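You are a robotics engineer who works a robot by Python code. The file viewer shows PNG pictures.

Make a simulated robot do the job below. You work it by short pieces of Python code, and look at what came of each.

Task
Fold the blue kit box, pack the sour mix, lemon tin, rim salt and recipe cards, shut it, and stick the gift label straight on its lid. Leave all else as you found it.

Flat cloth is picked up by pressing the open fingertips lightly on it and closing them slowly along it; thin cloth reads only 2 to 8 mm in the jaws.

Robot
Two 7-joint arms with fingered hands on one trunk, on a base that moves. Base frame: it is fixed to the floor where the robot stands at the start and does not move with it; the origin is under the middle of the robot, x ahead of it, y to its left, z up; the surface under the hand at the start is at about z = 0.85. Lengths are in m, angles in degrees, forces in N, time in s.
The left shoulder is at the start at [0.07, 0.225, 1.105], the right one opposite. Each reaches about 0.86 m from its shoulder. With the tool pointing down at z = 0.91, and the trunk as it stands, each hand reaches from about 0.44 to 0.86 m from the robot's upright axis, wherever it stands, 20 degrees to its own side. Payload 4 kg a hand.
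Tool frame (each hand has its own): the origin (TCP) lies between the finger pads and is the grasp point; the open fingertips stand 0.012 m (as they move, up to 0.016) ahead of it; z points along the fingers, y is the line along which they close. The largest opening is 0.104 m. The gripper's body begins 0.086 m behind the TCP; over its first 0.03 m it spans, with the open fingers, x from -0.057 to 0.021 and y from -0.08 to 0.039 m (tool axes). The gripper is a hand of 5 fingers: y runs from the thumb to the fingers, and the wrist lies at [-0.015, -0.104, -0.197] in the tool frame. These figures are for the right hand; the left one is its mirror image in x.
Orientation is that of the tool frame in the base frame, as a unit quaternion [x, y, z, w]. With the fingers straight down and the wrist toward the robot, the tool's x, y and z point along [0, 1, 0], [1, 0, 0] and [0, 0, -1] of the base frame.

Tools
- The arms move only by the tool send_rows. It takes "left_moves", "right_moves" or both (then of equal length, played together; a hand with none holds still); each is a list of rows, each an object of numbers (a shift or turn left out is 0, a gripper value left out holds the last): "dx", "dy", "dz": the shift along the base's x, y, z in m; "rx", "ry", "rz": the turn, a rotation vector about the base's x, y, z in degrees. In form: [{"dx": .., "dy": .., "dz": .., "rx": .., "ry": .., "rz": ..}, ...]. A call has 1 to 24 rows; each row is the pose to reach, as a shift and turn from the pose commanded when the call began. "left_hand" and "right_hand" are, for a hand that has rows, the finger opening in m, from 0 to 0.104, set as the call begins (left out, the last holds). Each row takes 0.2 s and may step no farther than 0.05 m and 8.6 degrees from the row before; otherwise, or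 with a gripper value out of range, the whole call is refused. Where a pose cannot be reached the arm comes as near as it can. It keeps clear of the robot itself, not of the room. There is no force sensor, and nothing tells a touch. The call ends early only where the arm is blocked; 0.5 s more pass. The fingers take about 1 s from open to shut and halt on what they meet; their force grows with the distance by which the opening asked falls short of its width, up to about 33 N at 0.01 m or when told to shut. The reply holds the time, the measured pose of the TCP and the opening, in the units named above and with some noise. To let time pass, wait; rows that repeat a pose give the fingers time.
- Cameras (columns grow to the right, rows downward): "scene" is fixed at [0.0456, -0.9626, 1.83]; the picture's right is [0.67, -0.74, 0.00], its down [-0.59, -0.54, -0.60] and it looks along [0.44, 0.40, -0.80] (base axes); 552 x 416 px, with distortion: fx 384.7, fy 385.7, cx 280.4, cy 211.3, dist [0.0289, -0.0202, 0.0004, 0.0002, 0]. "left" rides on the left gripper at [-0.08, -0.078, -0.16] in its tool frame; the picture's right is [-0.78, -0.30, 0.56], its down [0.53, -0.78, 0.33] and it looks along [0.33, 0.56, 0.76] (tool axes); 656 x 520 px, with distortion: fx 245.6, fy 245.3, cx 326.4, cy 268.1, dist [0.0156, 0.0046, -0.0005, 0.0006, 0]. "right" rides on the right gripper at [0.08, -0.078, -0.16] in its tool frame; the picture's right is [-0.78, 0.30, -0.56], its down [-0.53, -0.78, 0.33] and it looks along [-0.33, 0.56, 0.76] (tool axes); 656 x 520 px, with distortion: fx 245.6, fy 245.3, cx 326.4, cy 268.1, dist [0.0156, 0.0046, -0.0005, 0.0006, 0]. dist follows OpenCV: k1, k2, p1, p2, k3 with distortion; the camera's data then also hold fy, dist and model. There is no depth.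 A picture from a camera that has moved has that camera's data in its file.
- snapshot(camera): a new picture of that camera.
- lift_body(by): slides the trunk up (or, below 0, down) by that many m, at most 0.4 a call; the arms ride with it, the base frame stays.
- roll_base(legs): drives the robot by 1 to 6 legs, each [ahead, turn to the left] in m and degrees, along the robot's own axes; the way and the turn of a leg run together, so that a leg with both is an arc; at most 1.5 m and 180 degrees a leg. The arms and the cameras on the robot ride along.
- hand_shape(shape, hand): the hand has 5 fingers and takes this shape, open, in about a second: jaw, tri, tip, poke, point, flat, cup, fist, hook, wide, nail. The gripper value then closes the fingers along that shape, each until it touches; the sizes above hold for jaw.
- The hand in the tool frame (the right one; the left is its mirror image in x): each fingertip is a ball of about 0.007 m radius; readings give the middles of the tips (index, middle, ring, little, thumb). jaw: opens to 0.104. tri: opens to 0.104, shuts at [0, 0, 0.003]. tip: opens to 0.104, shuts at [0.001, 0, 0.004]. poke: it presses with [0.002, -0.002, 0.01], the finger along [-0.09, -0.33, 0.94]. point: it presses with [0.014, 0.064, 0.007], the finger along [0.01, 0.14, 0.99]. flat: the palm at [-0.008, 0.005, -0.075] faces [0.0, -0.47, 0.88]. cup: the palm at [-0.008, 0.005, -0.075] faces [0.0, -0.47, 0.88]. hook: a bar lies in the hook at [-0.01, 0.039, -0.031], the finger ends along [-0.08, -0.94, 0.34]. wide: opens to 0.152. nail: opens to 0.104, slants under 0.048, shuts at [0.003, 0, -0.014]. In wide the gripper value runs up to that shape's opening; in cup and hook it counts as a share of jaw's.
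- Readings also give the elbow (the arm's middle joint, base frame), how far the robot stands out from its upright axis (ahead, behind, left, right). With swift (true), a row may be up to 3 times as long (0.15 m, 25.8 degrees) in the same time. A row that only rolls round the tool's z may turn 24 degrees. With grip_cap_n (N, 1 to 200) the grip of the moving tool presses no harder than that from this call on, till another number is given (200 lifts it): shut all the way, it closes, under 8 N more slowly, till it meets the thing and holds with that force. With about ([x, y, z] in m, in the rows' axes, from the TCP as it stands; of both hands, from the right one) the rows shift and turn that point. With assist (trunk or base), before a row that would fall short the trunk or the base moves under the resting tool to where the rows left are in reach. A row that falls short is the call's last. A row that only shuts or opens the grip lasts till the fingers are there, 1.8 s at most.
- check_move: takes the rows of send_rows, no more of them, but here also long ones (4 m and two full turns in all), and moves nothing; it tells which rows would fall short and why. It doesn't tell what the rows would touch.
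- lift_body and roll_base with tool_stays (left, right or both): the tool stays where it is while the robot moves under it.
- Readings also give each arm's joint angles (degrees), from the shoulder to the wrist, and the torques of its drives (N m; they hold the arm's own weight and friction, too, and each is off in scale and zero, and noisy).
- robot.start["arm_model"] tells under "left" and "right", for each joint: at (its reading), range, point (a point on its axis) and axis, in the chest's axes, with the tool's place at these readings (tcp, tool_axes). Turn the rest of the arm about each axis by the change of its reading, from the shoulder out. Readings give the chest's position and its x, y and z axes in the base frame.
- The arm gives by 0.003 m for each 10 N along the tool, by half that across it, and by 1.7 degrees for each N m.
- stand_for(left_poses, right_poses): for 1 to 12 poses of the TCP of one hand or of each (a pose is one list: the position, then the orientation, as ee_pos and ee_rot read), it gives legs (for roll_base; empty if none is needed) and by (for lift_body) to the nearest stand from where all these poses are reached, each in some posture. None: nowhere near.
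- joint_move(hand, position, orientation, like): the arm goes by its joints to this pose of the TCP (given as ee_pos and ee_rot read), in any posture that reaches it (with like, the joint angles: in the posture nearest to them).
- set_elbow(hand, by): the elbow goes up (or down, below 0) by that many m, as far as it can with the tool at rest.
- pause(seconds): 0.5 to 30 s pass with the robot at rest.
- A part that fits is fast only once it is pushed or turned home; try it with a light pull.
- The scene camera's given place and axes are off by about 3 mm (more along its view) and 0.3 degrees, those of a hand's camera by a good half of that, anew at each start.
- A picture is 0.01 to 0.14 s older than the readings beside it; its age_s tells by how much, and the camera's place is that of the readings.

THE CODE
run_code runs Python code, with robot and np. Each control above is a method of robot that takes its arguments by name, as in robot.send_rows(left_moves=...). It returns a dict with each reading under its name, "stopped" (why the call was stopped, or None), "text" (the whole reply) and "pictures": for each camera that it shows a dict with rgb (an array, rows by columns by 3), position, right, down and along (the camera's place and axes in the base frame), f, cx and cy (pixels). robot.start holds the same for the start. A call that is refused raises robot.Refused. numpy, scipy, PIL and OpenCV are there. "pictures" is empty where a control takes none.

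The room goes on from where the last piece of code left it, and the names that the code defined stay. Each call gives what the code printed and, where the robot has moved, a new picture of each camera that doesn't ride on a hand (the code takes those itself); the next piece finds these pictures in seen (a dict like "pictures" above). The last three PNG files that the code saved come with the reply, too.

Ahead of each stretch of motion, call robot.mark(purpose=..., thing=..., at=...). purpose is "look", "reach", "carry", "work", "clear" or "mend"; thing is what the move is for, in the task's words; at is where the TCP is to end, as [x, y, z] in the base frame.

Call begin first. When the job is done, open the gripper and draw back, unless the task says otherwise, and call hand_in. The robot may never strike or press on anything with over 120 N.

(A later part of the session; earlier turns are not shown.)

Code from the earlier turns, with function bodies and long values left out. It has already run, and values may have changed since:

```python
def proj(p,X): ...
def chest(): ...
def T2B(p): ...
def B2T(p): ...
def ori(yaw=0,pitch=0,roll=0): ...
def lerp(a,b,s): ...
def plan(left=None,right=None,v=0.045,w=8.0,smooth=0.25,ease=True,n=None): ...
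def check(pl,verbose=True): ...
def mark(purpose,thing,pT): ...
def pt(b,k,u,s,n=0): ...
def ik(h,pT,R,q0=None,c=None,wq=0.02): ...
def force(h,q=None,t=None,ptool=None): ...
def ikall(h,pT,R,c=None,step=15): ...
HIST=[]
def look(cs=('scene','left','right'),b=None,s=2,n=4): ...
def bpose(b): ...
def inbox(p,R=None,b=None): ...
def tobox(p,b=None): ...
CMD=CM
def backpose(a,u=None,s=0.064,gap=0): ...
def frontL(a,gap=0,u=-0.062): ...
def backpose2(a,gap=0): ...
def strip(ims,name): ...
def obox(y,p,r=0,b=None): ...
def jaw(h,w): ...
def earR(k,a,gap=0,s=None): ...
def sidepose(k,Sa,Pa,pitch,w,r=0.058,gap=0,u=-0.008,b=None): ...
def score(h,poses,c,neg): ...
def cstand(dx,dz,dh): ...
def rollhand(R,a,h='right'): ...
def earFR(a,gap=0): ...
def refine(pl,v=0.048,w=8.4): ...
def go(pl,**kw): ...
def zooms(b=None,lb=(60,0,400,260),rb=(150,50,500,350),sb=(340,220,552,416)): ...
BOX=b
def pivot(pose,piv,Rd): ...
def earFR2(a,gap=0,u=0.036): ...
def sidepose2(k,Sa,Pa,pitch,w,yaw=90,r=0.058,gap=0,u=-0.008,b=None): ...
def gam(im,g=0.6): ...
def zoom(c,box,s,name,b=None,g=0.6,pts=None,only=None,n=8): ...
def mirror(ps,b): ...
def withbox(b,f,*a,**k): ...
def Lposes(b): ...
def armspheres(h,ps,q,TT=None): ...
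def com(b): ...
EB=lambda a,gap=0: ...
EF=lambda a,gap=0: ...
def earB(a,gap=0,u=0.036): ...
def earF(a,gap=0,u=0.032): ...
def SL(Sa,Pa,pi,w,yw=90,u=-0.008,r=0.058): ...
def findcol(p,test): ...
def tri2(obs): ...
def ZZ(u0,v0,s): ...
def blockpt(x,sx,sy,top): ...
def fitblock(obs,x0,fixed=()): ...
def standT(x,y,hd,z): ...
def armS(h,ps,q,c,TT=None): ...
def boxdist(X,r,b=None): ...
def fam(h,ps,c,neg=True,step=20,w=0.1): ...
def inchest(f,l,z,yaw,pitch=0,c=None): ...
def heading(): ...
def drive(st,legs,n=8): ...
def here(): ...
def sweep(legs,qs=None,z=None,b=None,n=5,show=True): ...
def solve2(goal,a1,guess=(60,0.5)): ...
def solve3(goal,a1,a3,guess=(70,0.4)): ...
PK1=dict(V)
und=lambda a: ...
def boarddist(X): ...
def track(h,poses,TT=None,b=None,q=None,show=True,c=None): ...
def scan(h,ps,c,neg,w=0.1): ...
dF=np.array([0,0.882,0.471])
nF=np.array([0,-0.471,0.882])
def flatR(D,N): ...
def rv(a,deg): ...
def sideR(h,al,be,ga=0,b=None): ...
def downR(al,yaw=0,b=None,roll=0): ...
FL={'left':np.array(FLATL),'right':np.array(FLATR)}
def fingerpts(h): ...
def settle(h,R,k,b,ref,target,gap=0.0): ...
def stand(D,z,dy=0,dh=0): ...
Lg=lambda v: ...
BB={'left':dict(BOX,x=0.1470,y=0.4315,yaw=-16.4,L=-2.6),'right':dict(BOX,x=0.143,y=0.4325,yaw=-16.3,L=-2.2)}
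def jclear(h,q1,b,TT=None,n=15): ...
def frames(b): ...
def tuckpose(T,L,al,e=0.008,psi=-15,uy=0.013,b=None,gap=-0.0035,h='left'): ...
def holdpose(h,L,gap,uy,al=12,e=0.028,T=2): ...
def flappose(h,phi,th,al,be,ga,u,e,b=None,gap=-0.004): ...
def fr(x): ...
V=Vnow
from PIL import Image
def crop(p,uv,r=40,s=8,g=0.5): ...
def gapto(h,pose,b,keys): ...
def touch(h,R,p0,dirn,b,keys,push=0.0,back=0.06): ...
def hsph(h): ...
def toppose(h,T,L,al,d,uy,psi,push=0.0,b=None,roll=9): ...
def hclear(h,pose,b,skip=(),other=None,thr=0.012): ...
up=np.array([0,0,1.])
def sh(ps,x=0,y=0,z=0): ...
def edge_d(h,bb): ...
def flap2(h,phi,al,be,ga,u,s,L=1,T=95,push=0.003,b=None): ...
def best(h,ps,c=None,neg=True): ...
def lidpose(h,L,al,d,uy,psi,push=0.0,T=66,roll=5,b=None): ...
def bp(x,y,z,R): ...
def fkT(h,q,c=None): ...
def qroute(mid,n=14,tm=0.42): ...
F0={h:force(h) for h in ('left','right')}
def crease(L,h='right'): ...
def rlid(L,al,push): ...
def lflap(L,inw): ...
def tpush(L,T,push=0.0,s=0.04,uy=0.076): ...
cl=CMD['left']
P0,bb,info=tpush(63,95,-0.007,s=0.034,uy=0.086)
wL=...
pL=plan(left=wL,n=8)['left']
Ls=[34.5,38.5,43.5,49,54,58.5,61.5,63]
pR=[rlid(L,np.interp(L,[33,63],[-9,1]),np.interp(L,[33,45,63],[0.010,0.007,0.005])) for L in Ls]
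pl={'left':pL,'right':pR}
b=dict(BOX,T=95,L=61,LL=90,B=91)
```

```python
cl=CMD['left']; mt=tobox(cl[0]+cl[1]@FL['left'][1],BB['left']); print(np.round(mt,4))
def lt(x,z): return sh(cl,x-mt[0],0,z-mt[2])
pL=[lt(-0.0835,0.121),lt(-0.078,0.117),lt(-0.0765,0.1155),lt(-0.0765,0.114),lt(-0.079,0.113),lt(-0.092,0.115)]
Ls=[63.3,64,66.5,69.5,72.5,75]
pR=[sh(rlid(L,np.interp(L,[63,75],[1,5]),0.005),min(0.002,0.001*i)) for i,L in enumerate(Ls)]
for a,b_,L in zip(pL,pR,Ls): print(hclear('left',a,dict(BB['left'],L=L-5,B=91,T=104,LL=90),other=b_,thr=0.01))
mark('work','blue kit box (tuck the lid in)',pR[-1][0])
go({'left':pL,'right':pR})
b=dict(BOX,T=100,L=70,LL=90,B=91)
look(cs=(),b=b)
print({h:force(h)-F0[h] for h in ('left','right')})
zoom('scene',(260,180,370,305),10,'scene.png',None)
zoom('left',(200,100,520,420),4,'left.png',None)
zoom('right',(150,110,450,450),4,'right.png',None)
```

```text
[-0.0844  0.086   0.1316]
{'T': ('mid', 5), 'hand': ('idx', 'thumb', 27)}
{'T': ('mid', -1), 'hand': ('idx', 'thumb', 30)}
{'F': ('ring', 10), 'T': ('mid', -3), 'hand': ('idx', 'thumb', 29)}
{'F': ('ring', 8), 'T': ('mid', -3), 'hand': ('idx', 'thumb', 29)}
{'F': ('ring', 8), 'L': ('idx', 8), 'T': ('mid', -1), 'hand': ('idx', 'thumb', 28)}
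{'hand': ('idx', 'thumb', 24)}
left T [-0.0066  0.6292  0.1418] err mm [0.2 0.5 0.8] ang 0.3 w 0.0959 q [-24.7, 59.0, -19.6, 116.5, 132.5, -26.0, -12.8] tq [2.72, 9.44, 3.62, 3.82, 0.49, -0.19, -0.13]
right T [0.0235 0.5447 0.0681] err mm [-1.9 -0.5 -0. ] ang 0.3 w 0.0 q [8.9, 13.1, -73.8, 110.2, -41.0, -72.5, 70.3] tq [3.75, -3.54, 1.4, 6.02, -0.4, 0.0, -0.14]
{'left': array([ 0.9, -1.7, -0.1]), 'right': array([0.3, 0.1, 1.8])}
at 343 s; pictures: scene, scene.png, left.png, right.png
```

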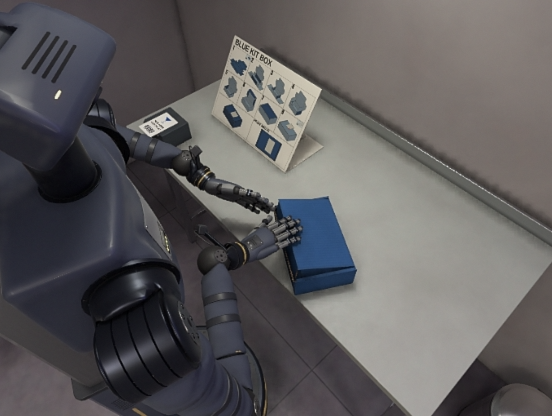

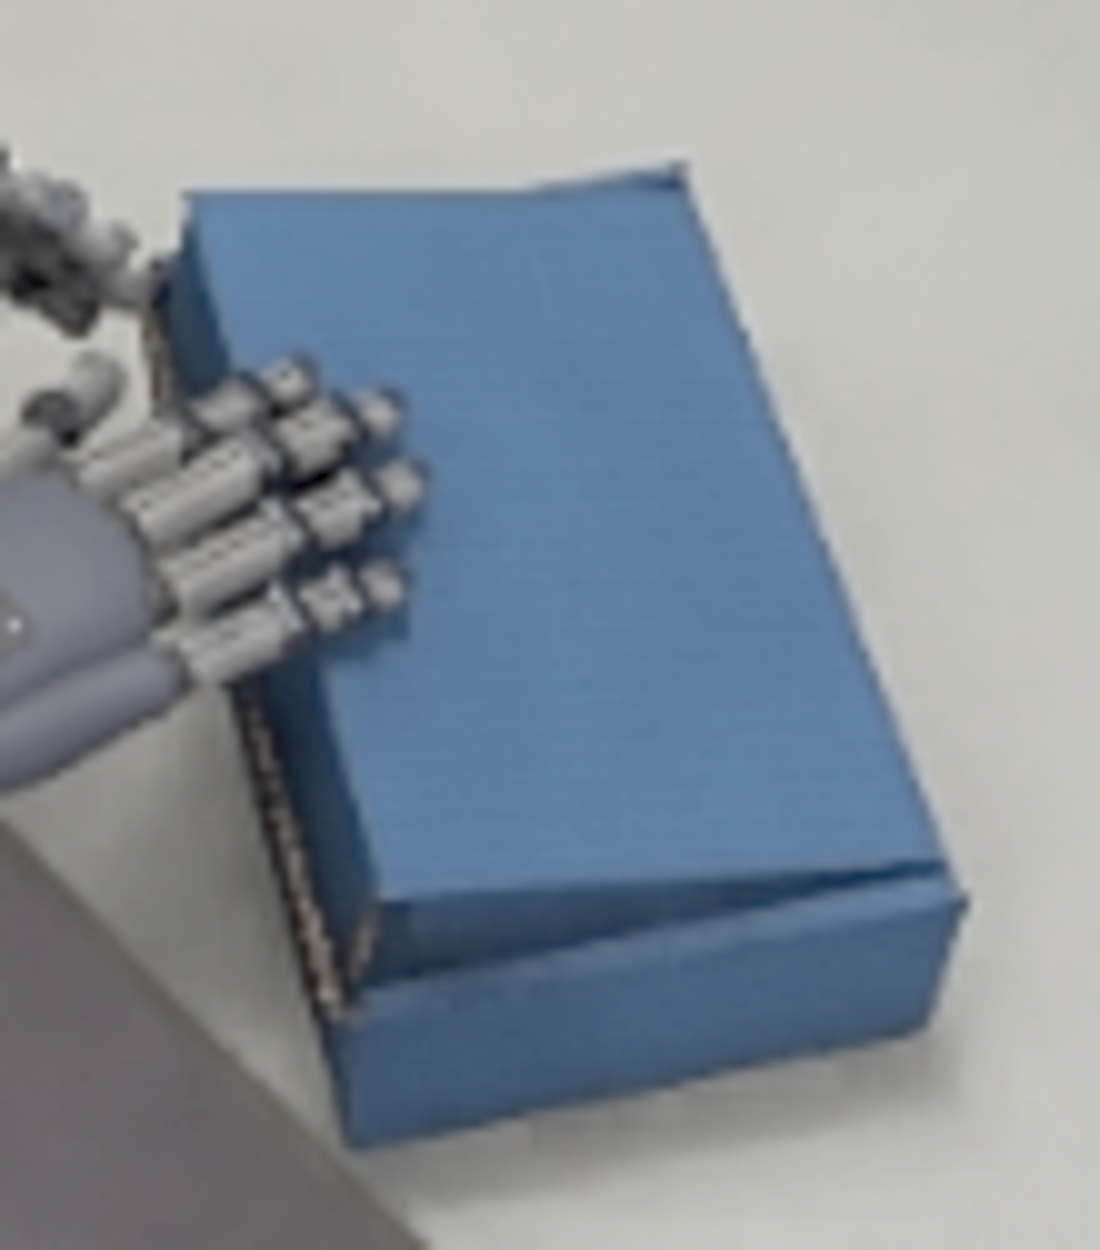

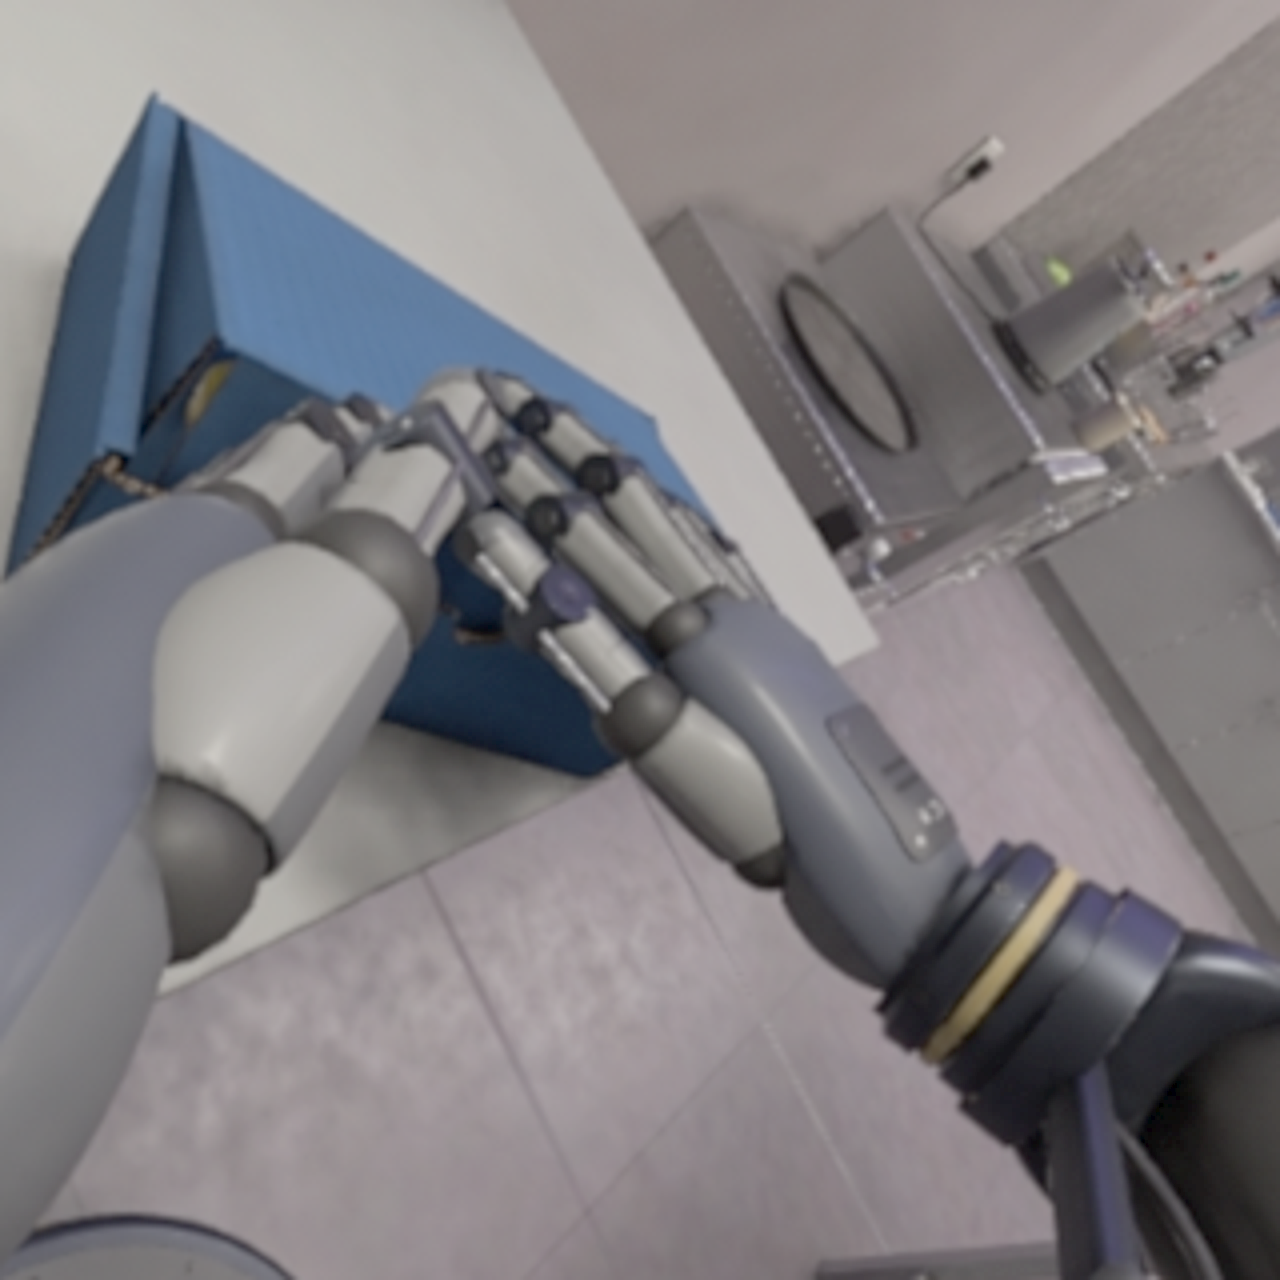

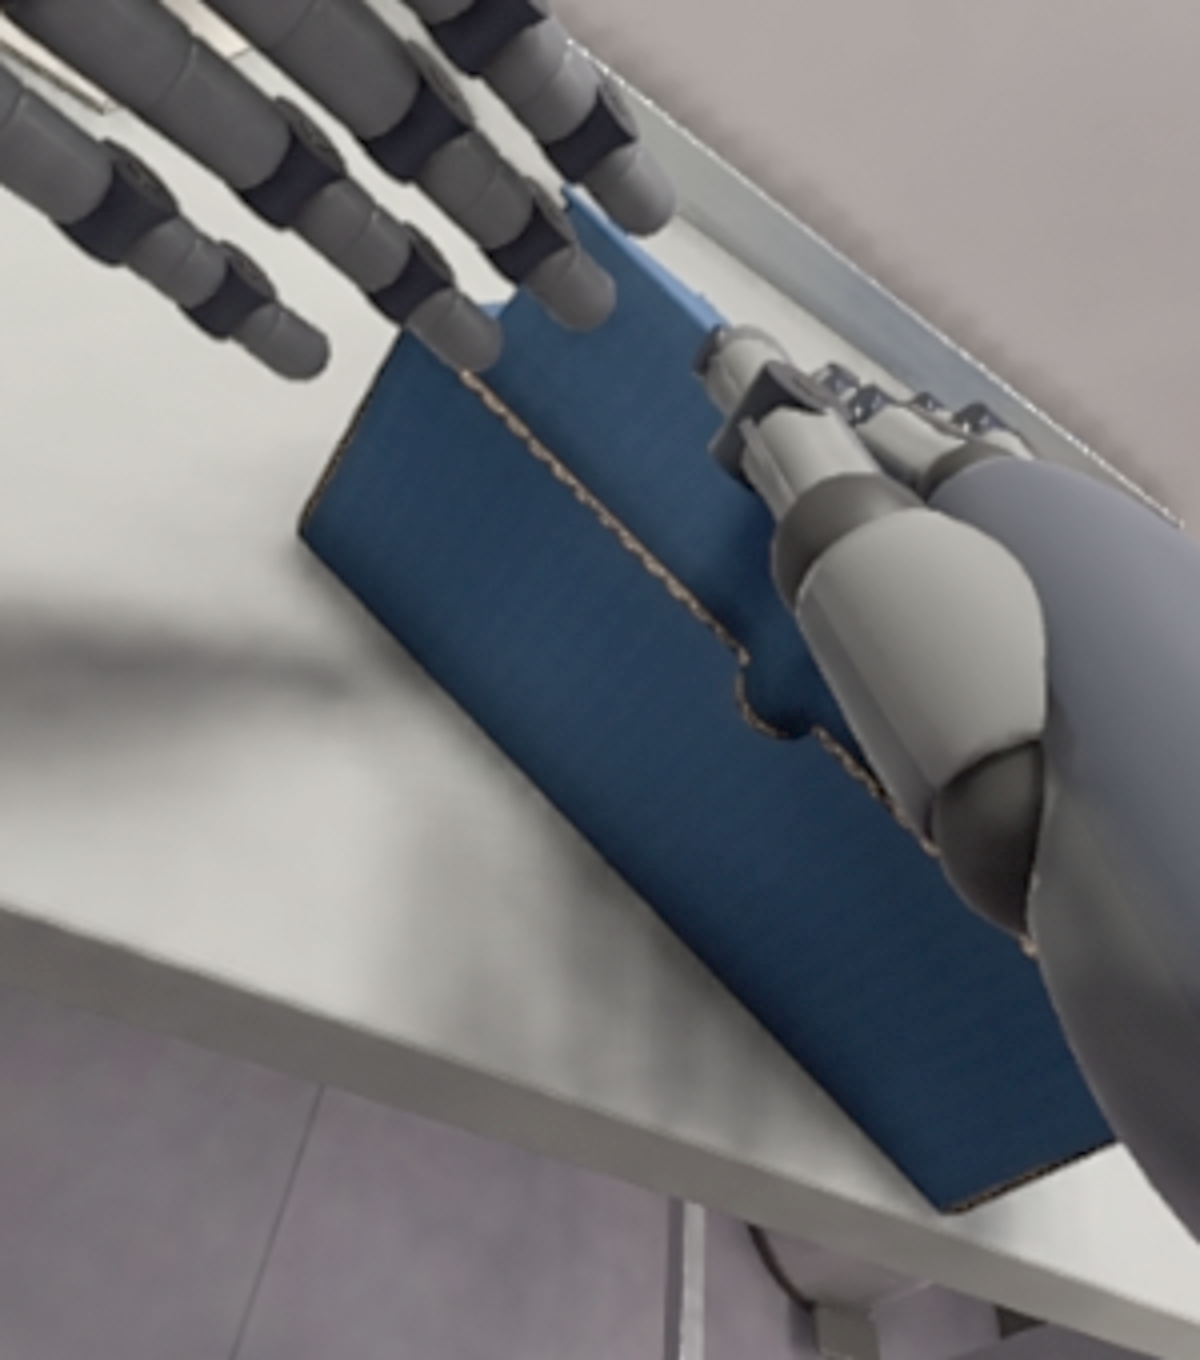

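```python
print(type(PK1), list(PK1.keys()) if isinstance(PK1,dict) else len(PK1))
Lc=T2B(np.array([0.07,1.18,0.07]))
c=[]
for i,(v,s,b) in enumerate(HIST):
    for cam in ('left','right'):
        p=v[cam]; d=Lc-np.array(p['position'])
        if d@np.array(p['along'])<0.05: continue
        uv=proj(p,Lc)
        if 20<uv[0]<636 and 20<uv[1]<500: c.append((round(float(np.linalg.norm(d)),2),i,cam,np.round(uv).astype(int).tolist(),np.round(B2T(np.array(p['position'])),2).tolist()))
for x in sorted(c)[:14]: print(x)
W=Image.new('RGB',(1280,1280))
P_=PK1 if isinstance(PK1,dict) else PK1[0]
k=0
for cam in ('left','right'):
    uv=np.round(proj(P_[cam],Lc)).astype(int); print(cam,uv,np.round(B2T(np.array(P_[cam]['position'])),2)); W.paste(crop(P_[cam],uv,r=80,s=4,g=0.7),(640*k,0)); k+=1
uv=np.round(proj(V['scene'],Lc)).astype(int); W.paste(crop(V['scene'],uv,r=40,s=8,g=0.7),(0,640))
x=sorted(c)[0]; W.paste(crop(HIST[x[1]][0][x[2]],x[3],r=80,s=4,g=0.7),(640,640))
W.save('a.png')
```

```text
<class 'dict'> ['scene', 'left', 'right']
(0.36, 48, 'left', [446, 353], [-0.04, 1.16, 0.41])
(0.36, 49, 'left', [446, 354], [-0.04, 1.16, 0.41])
(0.36, 50, 'left', [447, 353], [-0.04, 1.16, 0.42])
(0.36, 51, 'left', [447, 353], [-0.04, 1.16, 0.42])
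(0.36, 52, 'left', [447, 353], [-0.04, 1.16, 0.42])
(0.36, 53, 'left', [447, 353], [-0.04, 1.16, 0.42])
(0.36, 54, 'left', [447, 353], [-0.04, 1.16, 0.42])
(0.61, 48, 'right', [216, 232], [0.33, 0.8, 0.46])
(0.84, 55, 'right', [114, 21], [0.01, 0.48, 0.53])
(0.87, 81, 'right', [188, 421], [0.03, 0.36, 0.36])
(0.87, 82, 'right', [189, 424], [0.03, 0.36, 0.36])
(0.88, 85, 'right', [160, 494], [-0.05, 0.34, 0.3])
(0.92, 84, 'right', [159, 483], [-0.08, 0.31, 0.31])
(0.93, 86, 'right', [162, 475], [-0.09, 0.3, 0.31])
left [446 353] [-0.04  1.16  0.41]
right [216 232] [0.33 0.8  0.46]
at 343 s; pictures: a.png
```

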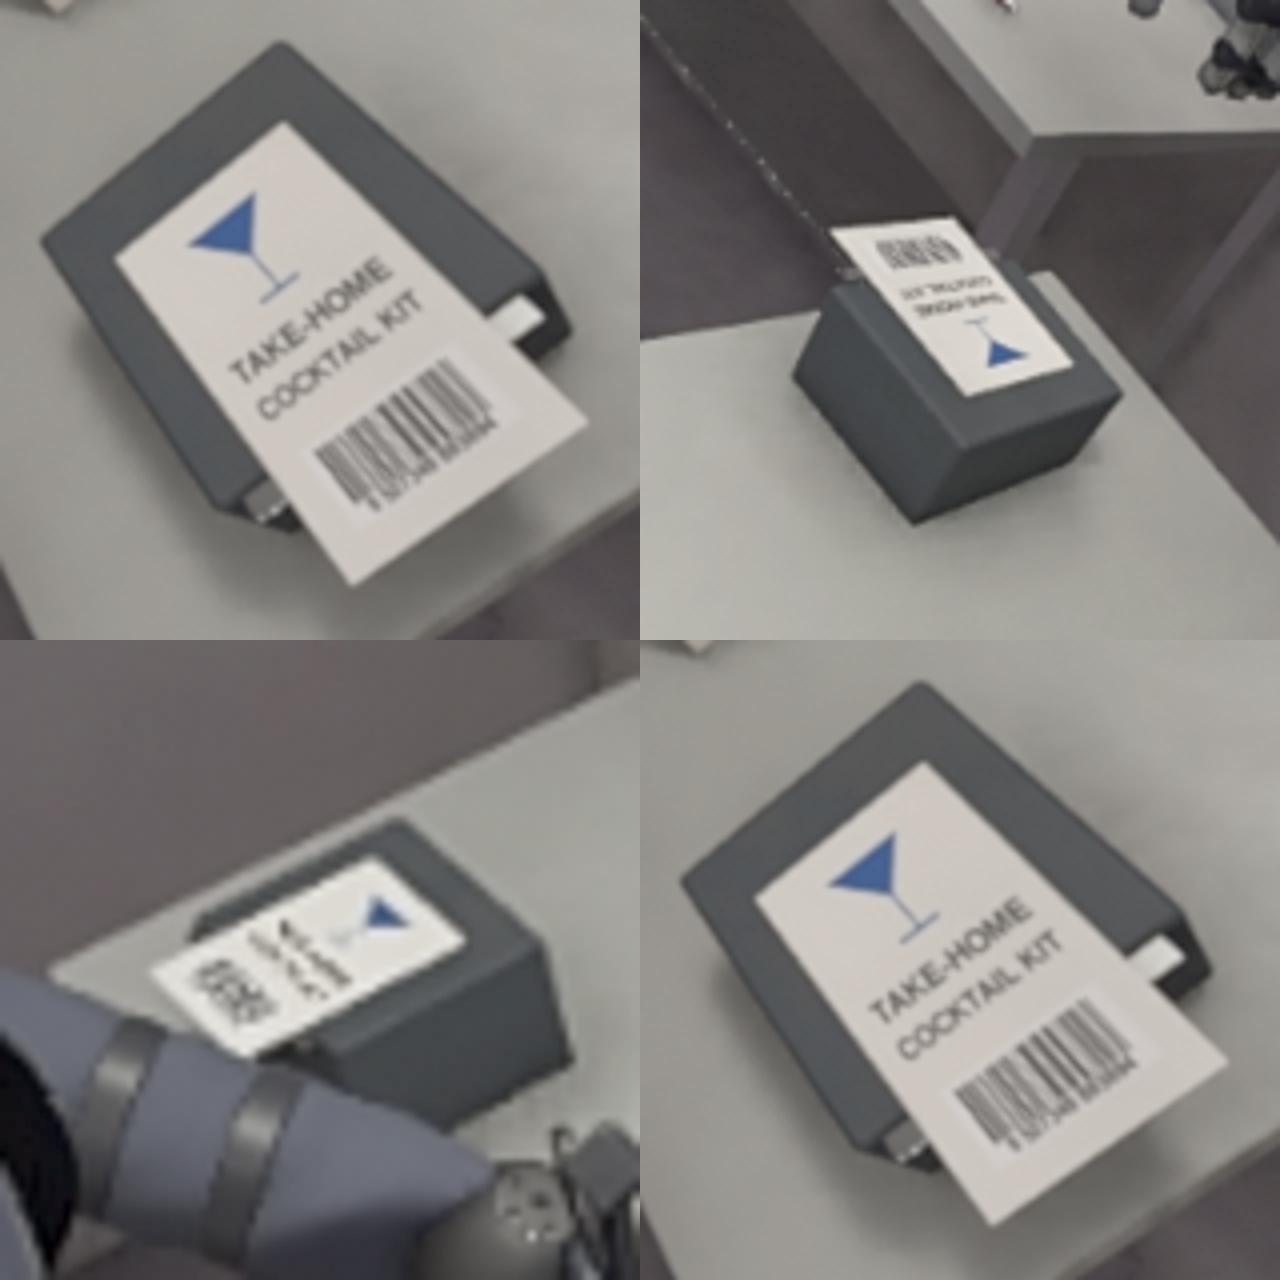

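```python
hx,hy,hd=here()
def bestn(h,ps,c):
    o=[(int(m),np.round(q).astype(int).tolist(),np.round(el,2).tolist()) for q,m,el in ikall(h,*ps,c,14) if q[5]<0]
    return sorted(o)[-1] if o else None
for zc in (0.498,0.40,0.30):
    c=standT(hx,hy,hd,zc)
    for pit in (75,88):
        for dl in (0,20):
            pk=(np.array([0.024,1.1795,0.080]),ori(dl,pit))
            pc=(inbox([-0.04,-0.0205,0.11]),ori(BOX['yaw']+dl,pit-15))
            print(zc,pit,dl,bestn('left',pk,c),bestn('left',pc,c))
```

```text
0.498 75 0 (21, [-13, 30, 76, 25, 139, -94, -128], [-0.24, 0.96, 0.23]) (41, [22, 32, -88, 102, -80, -71, 111], [-0.08, 0.89, 0.23])
0.498 75 20 (33, [1, 11, 102, 55, 117, -79, -122], [-0.21, 0.85, 0.18]) (37, [2, 15, -64, 96, -92, -72, 99], [-0.19, 0.83, 0.17])
0.498 88 0 None (47, [8, 26, -72, 90, -107, -67, 125], [-0.14, 0.88, 0.2])
0.498 88 20 (20, [-2, 21, 99, 29, 132, -94, -137], [-0.2, 0.9, 0.2]) (34, [1, 12, -62, 84, -109, -76, 113], [-0.2, 0.81, 0.17])
0.4 75 0 (34, [-14, 17, 87, 64, 130, -80, -105], [-0.27, 0.9, 0.1]) (22, [44, 35, -105, 121, -63, -86, 101], [0.0, 0.89, 0.19])
0.4 75 20 (30, [15, 9, 117, 81, 95, -84, -100], [-0.13, 0.82, 0.09]) (29, [7, 18, -67, 114, -82, -76, 81], [-0.16, 0.84, 0.08])
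0.4 88 0 (23, [-40, 41, 22, 49, -141, -90, -148], [-0.31, 1.02, 0.2]) (32, [25, 34, -88, 111, -87, -76, 107], [-0.06, 0.9, 0.14])
0.4 88 20 (31, [5, 9, 104, 68, 123, -81, -115], [-0.19, 0.83, 0.08]) (38, [4, 17, -65, 105, -100, -74, 94], [-0.18, 0.84, 0.08])
0.3 75 0 (39, [-11, 16, 95, 83, 120, -75, -85], [-0.26, 0.89, -0.01]) (7, [71, 31, -118, 136, -44, -103, 101], [0.08, 0.85, 0.2])
0.3 75 20 (31, [14, 9, 111, 99, 93, -77, -82], [-0.14, 0.82, -0.01]) (15, [29, 19, -80, 128, -66, -97, 68], [-0.05, 0.82, 0.02])
0.3 88 0 (31, [-2, 17, 99, 75, 124, -84, -92], [-0.21, 0.89, -0.01]) (15, [50, 35, -105, 129, -69, -91, 96], [0.02, 0.88, 0.12])
0.3 88 20 (31, [12, 8, 108, 90, 111, -75, -96], [-0.15, 0.82, -0.02]) (22, [23, 21, -79, 122, -83, -89, 76], [-0.08, 0.83, 0.01])
at 343 s; pictures: none, as the robot has not moved
```

```python
def bestq(h,ps,c):
    o=[(int(m),np.round(q).astype(int).tolist(),np.round(el,2).tolist()) for q,m,el in ikall(h,*ps,c,16) if -110<q[2]<15]
    return [sorted([x for x in o if (x[1][5]<0)==neg])[-1:] for neg in (True,False)]
for zc in (0.498,0.41):
  for H in (20,35,50):
    c=standT(hx,hy,H,zc)
    for dl in (10,25):
        pk=(np.array([0.023,1.1795,0.080]),ori(dl,80))
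        print(zc,H,dl,bestq('left',pk,c))
for zc in (0.498,0.41):
  for H in (-15,0):
    for dl in (10,25):
        pc=(inbox([-0.04,-0.0205,0.11]),ori(BOX['yaw']+dl,62)); print('place',zc,H,dl,bestq('left',pc,standT(hx,hy,H,zc)))
```

```text
0.498 20 10 [[(11, [18, 37, -45, 32, -137, -79, -161], [-0.34, 1.02, 0.25])], [(29, [23, 40, -63, 32, 59, 83, 16], [-0.33, 1.03, 0.26])]]
0.498 20 25 [[(1, [5, 26, -7, 48, -157, -63, -171], [-0.37, 0.95, 0.2])], [(46, [7, 32, -23, 48, 40, 66, 3], [-0.37, 0.98, 0.22])]]
0.498 35 10 [[], []]
0.498 35 25 [[(2, [23, 8, 8, 30, 162, -66, -159], [-0.33, 0.92, 0.21])], [(28, [40, 25, -99, 30, 90, 81, 1], [-0.33, 1.0, 0.26])]]
0.498 50 10 [[], []]
0.498 50 25 [[], []]
0.41 20 10 [[(9, [0, 42, -12, 65, -154, -56, -159], [-0.42, 1.01, 0.16])], [(58, [0, 42, -12, 65, 26, 56, 21], [-0.42, 1.01, 0.16])]]
0.41 20 25 [[(9, [42, 60, -100, 75, -79, -87, 163], [-0.35, 1.1, 0.27])], [(60, [-5, 38, -11, 75, 44, 50, -5], [-0.43, 0.99, 0.15])]]
0.41 35 10 [[(20, [19, 12, 12, 54, 143, -59, -131], [-0.37, 0.92, 0.11])], [(51, [32, 40, -61, 54, 47, 62, 13], [-0.41, 1.04, 0.19])]]
0.41 35 25 [[(10, [12, 6, 12, 65, 153, -45, -146], [-0.37, 0.88, 0.09])], [(56, [27, 39, -58, 65, 65, 58, -12], [-0.43, 1.03, 0.18])]]
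0.41 50 10 [[(23, [36, 1, 8, 30, 133, -67, -136], [-0.35, 0.93, 0.16])], [(27, [52, 17, -97, 30, 64, 71, 19], [-0.37, 1.01, 0.21])]]
0.41 50 25 [[(18, [26, -5, 7, 47, 141, -52, -146], [-0.36, 0.88, 0.12])], [(43, [51, 21, -96, 47, 82, 66, -7], [-0.4, 1.02, 0.21])]]
place 0.498 -15 10 [[(45, [5, 23, -69, 98, -91, -68, 106], [-0.16, 0.87, 0.19])], [(45, [5, 23, -69, 98, 89, 68, -74], [-0.16, 0.87, 0.19])]]
place 0.498 -15 25 [[(31, [-3, 9, -58, 92, -99, -72, 101], [-0.22, 0.8, 0.17])], [(31, [-3, 9, -58, 92, 81, 72, -79], [-0.22, 0.8, 0.17])]]
place 0.498 0 10 [[(38, [20, 15, -86, 91, -84, -67, 107], [-0.17, 0.86, 0.19])], [(38, [20, 15, -86, 91, 96, 67, -73], [-0.17, 0.86, 0.19])]]
place 0.498 0 25 [[(29, [19, 6, -87, 84, -81, -83, 102], [-0.18, 0.81, 0.19])], [(29, [19, 6, -87, 84, 99, 83, -78], [-0.18, 0.81, 0.19])]]
place 0.41 -15 10 [[(28, [24, 29, -86, 116, -73, -84, 93], [-0.07, 0.87, 0.14])], [(28, [24, 29, -86, 116, 107, 84, -87], [-0.07, 0.87, 0.14])]]
place 0.41 -15 25 [[(34, [1, 12, -61, 109, -91, -74, 83], [-0.2, 0.81, 0.08])], [(34, [1, 12, -61, 109, 89, 74, -97], [-0.2, 0.81, 0.08])]]
place 0.41 0 10 [[(36, [26, 18, -87, 108, -72, -70, 92], [-0.14, 0.88, 0.12])], [(36, [26, 18, -87, 108, 108, 70, -88], [-0.14, 0.88, 0.12])]]
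place 0.41 0 25 [[(29, [13, 7, -76, 101, -83, -75, 85], [-0.2, 0.81, 0.09])], [(29, [13, 7, -76, 101, 97, 75, -95], [-0.2, 0.81, 0.09])]]
at 343 s; pictures: none, as the robot has not moved
```

```python
for zc in (0.498,0.44,0.38):
  for H in (hd,0):
    c=standT(hx,hy,H,zc)
    for dl in (10,25,40):
        pk=(np.array([0.023,1.1795,0.080]),ori(dl,80))
        print(zc,round(H),dl,bestq('left',pk,c)[1])
bc=dict(BB['right'],B=89,L=92.5,T=97,LL=90)
def press_pose(al,psi,x,y,push,b=bc,roll=0):
    R0_=downR(al,0,b); R=rv(R0_@nF,-psi)@R0_; R=rv(R@dF,roll)@R
    return touch('right',R,inbox([x,y,0.085],b=b)-R@FL['right'][1],-up,b,['L'],push,back=0.03)
print(np.round(tobox(CMD['right'][0]+FL['right']@CMD['right'][1].T,BB['right']),3))
ph,info=press_pose(15,24,-0.043,0.02,0.0); print(info,hclear('right',ph,bc,skip=('L',)),np.round(tobox(ph[0]+FL['right']@ph[1].T,BB['right']),3))
for zc in (0.498,0.44,0.38): print(zc,bestq('right',ph,standT(hx,hy,hd,zc))[0])
```

```text
0.498 -15 10 [(24, [-28, 39, 5, 33, 47, 90, 25], [-0.27, 0.99, 0.26])]
0.498 -15 25 [(31, [-35, 34, 11, 52, 57, 80, 6], [-0.31, 0.98, 0.26])]
0.498 -15 40 [(31, [-35, 30, 11, 62, 70, 78, -12], [-0.32, 0.97, 0.25])]
0.498 0 10 [(35, [-14, 38, 2, 40, 30, 80, 24], [-0.32, 1.0, 0.24])]
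0.498 0 25 [(44, [-19, 33, 5, 55, 43, 70, 5], [-0.35, 0.98, 0.23])]
0.498 0 40 [(46, [-19, 29, 5, 63, 57, 69, -15], [-0.36, 0.96, 0.22])]
0.44 -15 10 [(19, [-47, 51, -5, 58, 73, 92, 13], [-0.29, 1.05, 0.28])]
0.44 -15 25 [(16, [-48, 58, -17, 70, 96, 98, -5], [-0.27, 1.07, 0.3])]
0.44 -15 40 [(18, [-47, 38, 9, 78, 83, 81, -21], [-0.34, 1.01, 0.25])]
0.44 0 10 [(37, [-28, 46, 2, 62, 45, 72, 15], [-0.37, 1.03, 0.23])]
0.44 0 25 [(36, [-30, 51, -10, 73, 73, 76, -10], [-0.37, 1.05, 0.25])]
0.44 0 40 [(38, [-27, 29, 12, 79, 59, 60, -21], [-0.39, 0.96, 0.18])]
0.38 -15 10 [(2, [-64, 51, 14, 73, 70, 85, 9], [-0.33, 1.06, 0.27])]
0.38 -15 25 [(1, [-64, 48, 14, 85, 82, 83, -9], [-0.34, 1.06, 0.27])]
0.38 -15 40 [(4, [-61, 47, 12, 92, 95, 86, -27], [-0.34, 1.05, 0.26])]
0.38 0 10 [(24, [-34, 74, -28, 77, 85, 90, 1], [-0.32, 1.11, 0.29])]
0.38 0 25 [(23, [-34, 73, -27, 87, 97, 91, -16], [-0.32, 1.11, 0.28])]
0.38 0 40 [(29, [-36, 39, 11, 93, 76, 62, -33], [-0.41, 1.01, 0.16])]
[[-0.055  0.043  0.127]
 [-0.036  0.028  0.125]
 [-0.035  0.004  0.125]
 [-0.05  -0.027  0.123]
 [-0.106  0.051  0.135]]
('L', 'ring', 'd 0.106 x -0.033', [-0.005, 0.125, -0.008]) {'F': ('lit', 10), 'T': ('lit', 9)} [[-0.062  0.035  0.09 ]
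 [-0.043  0.02   0.085]
 [-0.042 -0.005  0.085]
 [-0.058 -0.036  0.085]
 [-0.112  0.043  0.105]]
0.498 [(34, [18, 16, -82, 110, -28, -77, 80], [-0.26, 0.23, 0.19])]
0.44 [(25, [24, 16, -83, 119, -23, -87, 77], [-0.23, 0.23, 0.15])]
0.38 [(17, [31, 14, -84, 126, -16, -98, 75], [-0.19, 0.23, 0.1])]
at 343 s; pictures: none, as the robot has not moved
```

```python
DL=22
Rp=ori(DL,80); PK=(np.array([0.023,1.1795,0.080]),Rp); prePK=(PK[0]-Rp[:,2]*0.055,Rp); print(np.round(prePK[0],3),bestq('left',prePK,chest())[1])
cl=CMD['left']; c=CMD['right']
ph,info=press_pose(14,24,-0.040,0.024,0.008)
for w1,w2 in [((-0.03,0.68,0.16),(-0.06,0.92,0.17)),((-0.025,0.69,0.165),(-0.03,0.92,0.16))]:
  for s1,s2 in [(0.1,0.55),(0.15,0.7),(0.05,0.4)]:
    wL=[(np.array(w1),lerp(cl,prePK,s1)[1]),(np.array(w2),lerp(cl,prePK,s2)[1]),(prePK[0]+[-0.012,-0.05,0.02],lerp(cl,prePK,0.95)[1]),prePK]
    pL=plan(left=wL,v=0.042,w=7.5)['left']; n=len(pL)
    pR=[lerp(c,ph,s) for s in (0.2,0.48,0.74,0.92)]+[ph]*(n-4)
    t=check({'left':pL+[PK],'right':pR+[ph]} if False else {'left':pL,'right':pR},False)['text'].split('\n')[0]
    print(w1,s1,s2,n,t[:140])
```

```text
[-0.027  1.159  0.09 ] [(22, [-44, 30, 14, 59, 54, 83, 8], [-0.36, 0.98, 0.28])]
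(-0.03, 0.68, 0.16) 0.1 0.55 20 every row is in reach
(-0.03, 0.68, 0.16) 0.15 0.7 20 left hand would fall short: row 13 (row 13: the arm would meet the robot's body; short by 0.027 m and 7.0 degrees; another posture of the ar
(-0.03, 0.68, 0.16) 0.05 0.4 20 every row is in reach
(-0.025, 0.69, 0.165) 0.1 0.55 20 every row is in reach
(-0.025, 0.69, 0.165) 0.15 0.7 20 left hand would fall short: row 13 (row 13: the arm would meet the robot's body; short by 0.006 m and 2.0 degrees; another posture of the ar
(-0.025, 0.69, 0.165) 0.05 0.4 21 every row is in reach
at 343 s; pictures: scene
```

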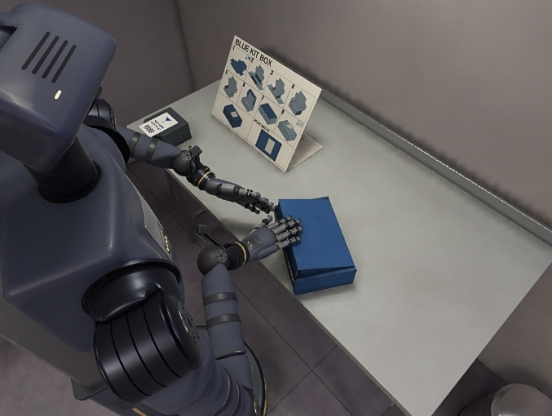

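```python
def bdist(X,lo,hi):
    q=np.maximum(np.array(lo)-X,X-np.array(hi)); return np.linalg.norm(np.maximum(q,0),axis=1)+np.minimum(q.max(1),0)
def envgap(h,ps,q,TT=None):
    X,r=armS(h,ps,q,chest(),TT)
    return dict(disp=int(1000*(bdist(X,[0.042,1.12,0],[0.15,1.24,0.078])-r).min()),label=int(1000*(bdist(X,[0.009,1.142,0.079],[0.122,1.217,0.081])-r).min()),table=int(1000*(bdist(X,[0,0,-0.04],[0.66,1.34,0])-r).min()),board=int(1000*(boarddist(X)-r).min()))
wL=[(np.array((-0.025,0.69,0.165)),lerp(cl,prePK,0.1)[1]),(np.array((-0.03,0.92,0.16)),lerp(cl,prePK,0.52)[1]),(prePK[0]+[-0.012,-0.05,0.02],lerp(cl,prePK,0.95)[1]),prePK]
pL=plan(left=wL,v=0.042,w=7.5)['left']; n=len(pL)
pR=[lerp(c,ph,s) for s in (0.2,0.48,0.74,0.92)]+[ph]*(n-4)
q=None; ok=True
for i,ps in enumerate(pL):
    q=ik('left',*ps,q)[0]; e=envgap('left',ps,q,FL['left']); hcx=hclear('left',ps,dict(BOX,L=75,T=97),other=pR[i],thr=0.01)
    if i%3==0 or i==n-1: print(i,np.round(q).astype(int),e,hcx)
    if min(e.values())<12 or hcx['hand'][2]<15: ok=False; print('!',i,e,hcx)
if ok:
    mark('work','blue kit box (press the lid home)',ph[0])
    go({'left':pL,'right':pR})
    look(cs=(),b=None)
    print({h:force(h)-F0[h] for h in ('left','right')})
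    zoom('scene',(260,180,370,305),10,'scene.png',None)
    zoom('left',(0,0,656,520),2,'left.png',None,g=0.8)
    zoom('right',(150,110,450,450),4,'right.png',None)
```

```text
0 [-32  61 -13 119 133 -24 -15] {'disp': 244, 'label': 246, 'table': 87, 'board': 240} {'hand': ('idx', 'thumb', 43)}
3 [-66  45  23 129 121 -24 -22] {'disp': 253, 'label': 252, 'table': 129, 'board': 245} {'hand': ('thumb', 'cam', 162)}
6 [-66  17  38 128 114 -34 -35] {'disp': 226, 'label': 236, 'table': 160, 'board': 270} {'hand': ('thumb', 'cam', 222)}
9 [-59   1  48 122 121 -39 -59] {'disp': 164, 'label': 177, 'table': 183, 'board': 299} {'hand': ('cam', 'cam', 268)}
12 [-45  -9  60 110 129 -46 -83] {'disp': 137, 'label': 136, 'table': 192, 'board': 330} {'hand': ('cam', 'cam', 277)}
15 [ -28  -10   73   93  139  -57 -108] {'disp': 142, 'label': 123, 'table': 165, 'board': 357} {'hand': ('cam', 'cam', 301)}
18 [ -15    2   83   64  147  -73 -130] {'disp': 110, 'label': 87, 'table': 124, 'board': 357} {'hand': ('cam', 'cam', 366)}
19 [ -14    5   83   59  148  -75 -132] {'disp': 102, 'label': 78, 'table': 116, 'board': 352} {'hand': ('cam', 'cam', 379)}
left T [-0.0272  1.1612  0.0906] err mm [-0.  2.  1.] ang 0.3 w 0.0959 q [-18.2, 6.0, 76.2, 57.8, 156.7, -73.6, -135.7] tq [-3.86, 8.36, 0.74, 4.34, 0.69, -0.51, 0.09]
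right T [0.013  0.5453 0.0347] err mm [-0.5 -0.4  2.5] ang 0.9 w 0.0959 q [7.7, 13.7, -72.1, 107.2, -35.2, -69.4, 71.6] tq [3.49, -2.41, 1.41, 4.87, 0.05, -0.11, -0.07]
{'left': array([-0.4,  1.4,  0.8]), 'right': array([-1.2, -0.3,  5.1])}
at 347 s; pictures: scene, scene.png, left.png, right.png
```

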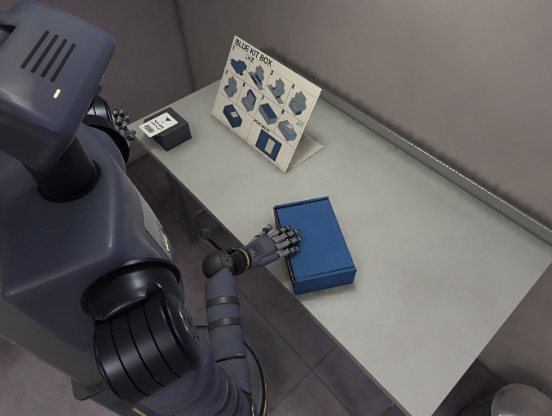

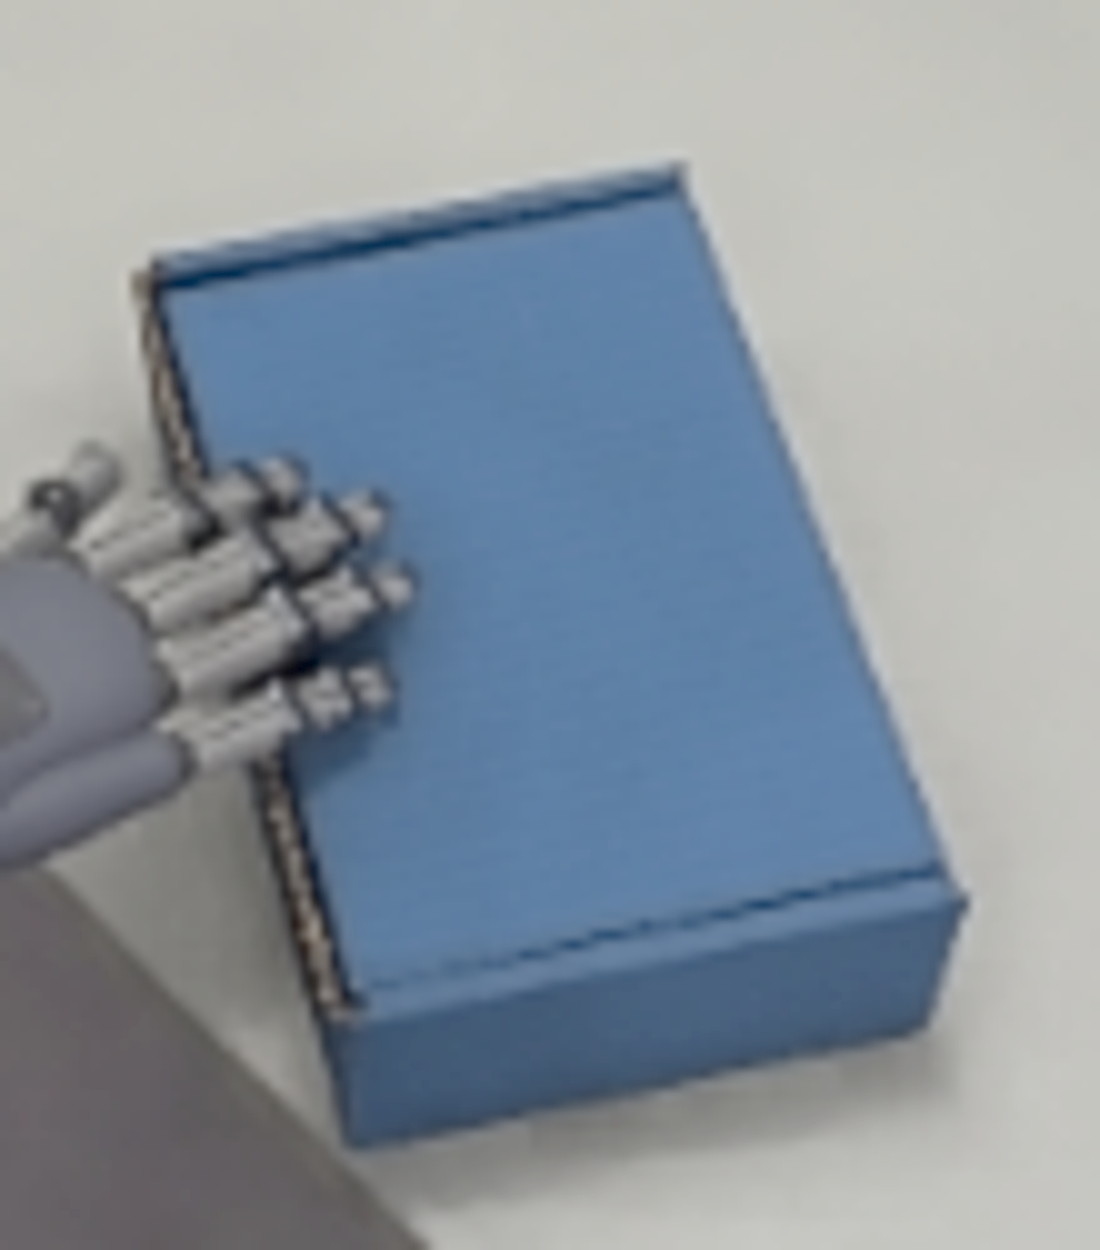

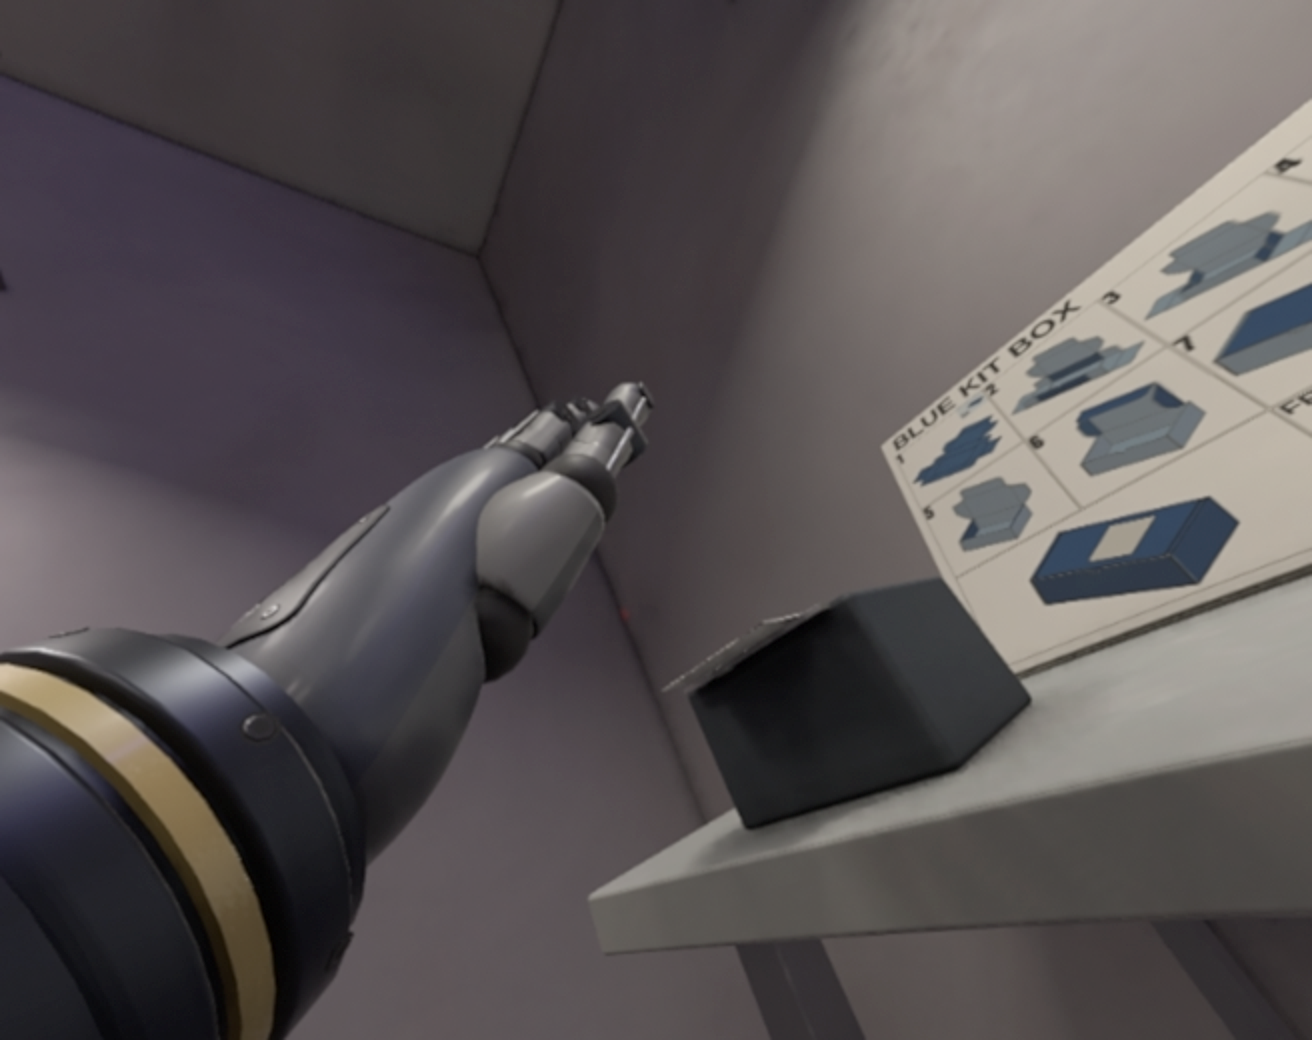

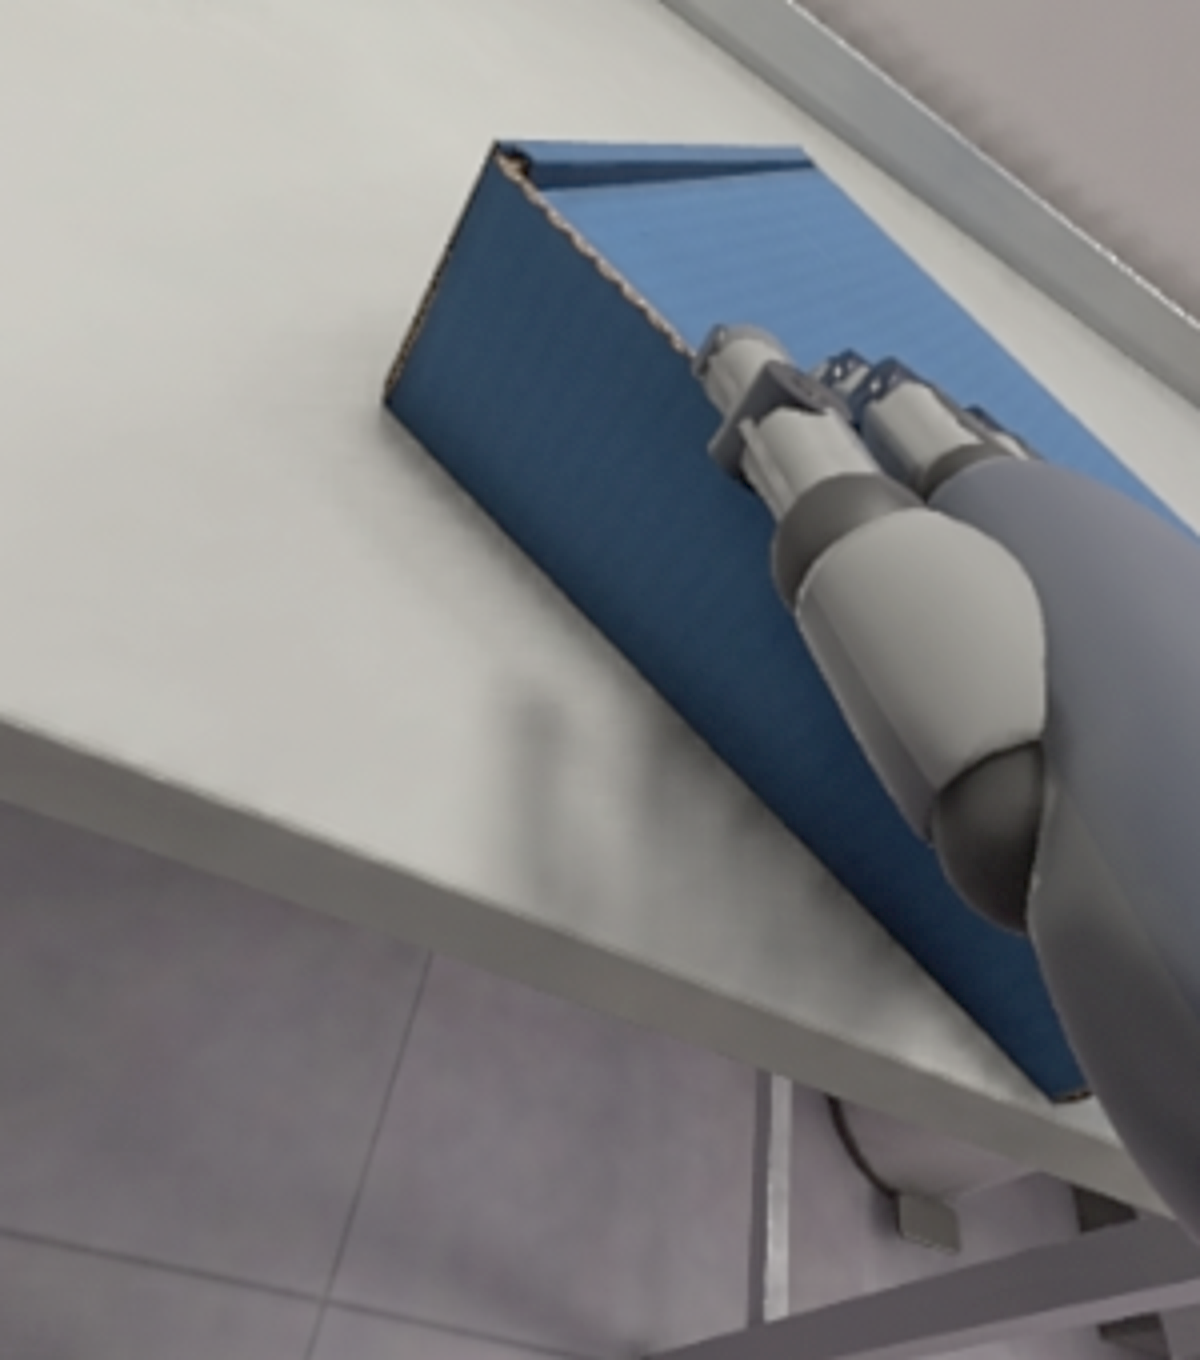

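```python
print(np.round(B2T(np.array(V['left']['position'])),4))
LB=np.array([[0.009,1.142,0.080],[0.009,1.217,0.080],[0.1215,1.217,0.080],[0.1215,1.142,0.080]])
print(np.round([proj(V['left'],T2B(p)) for p in LB],1))
zoom('left',(320,275,440,365),11,'left.png',None,g=0.5)
zoom('scene',(120,95,200,160),14,'scene.png',None,g=0.8)
print(np.round([proj(V['scene'],T2B(p)) for p in LB],1))
```

```text
[-0.1572  1.0235  0.0405]
[[383.  306.6]
 [332.3 341.4]
 [395.7 322.9]
 [443.8 294.4]]
[[150.  136.5]
 [138.7 125.4]
 [166.6 111.4]
 [178.2 121.8]]
at 347 s; pictures: left.png, scene.png
```

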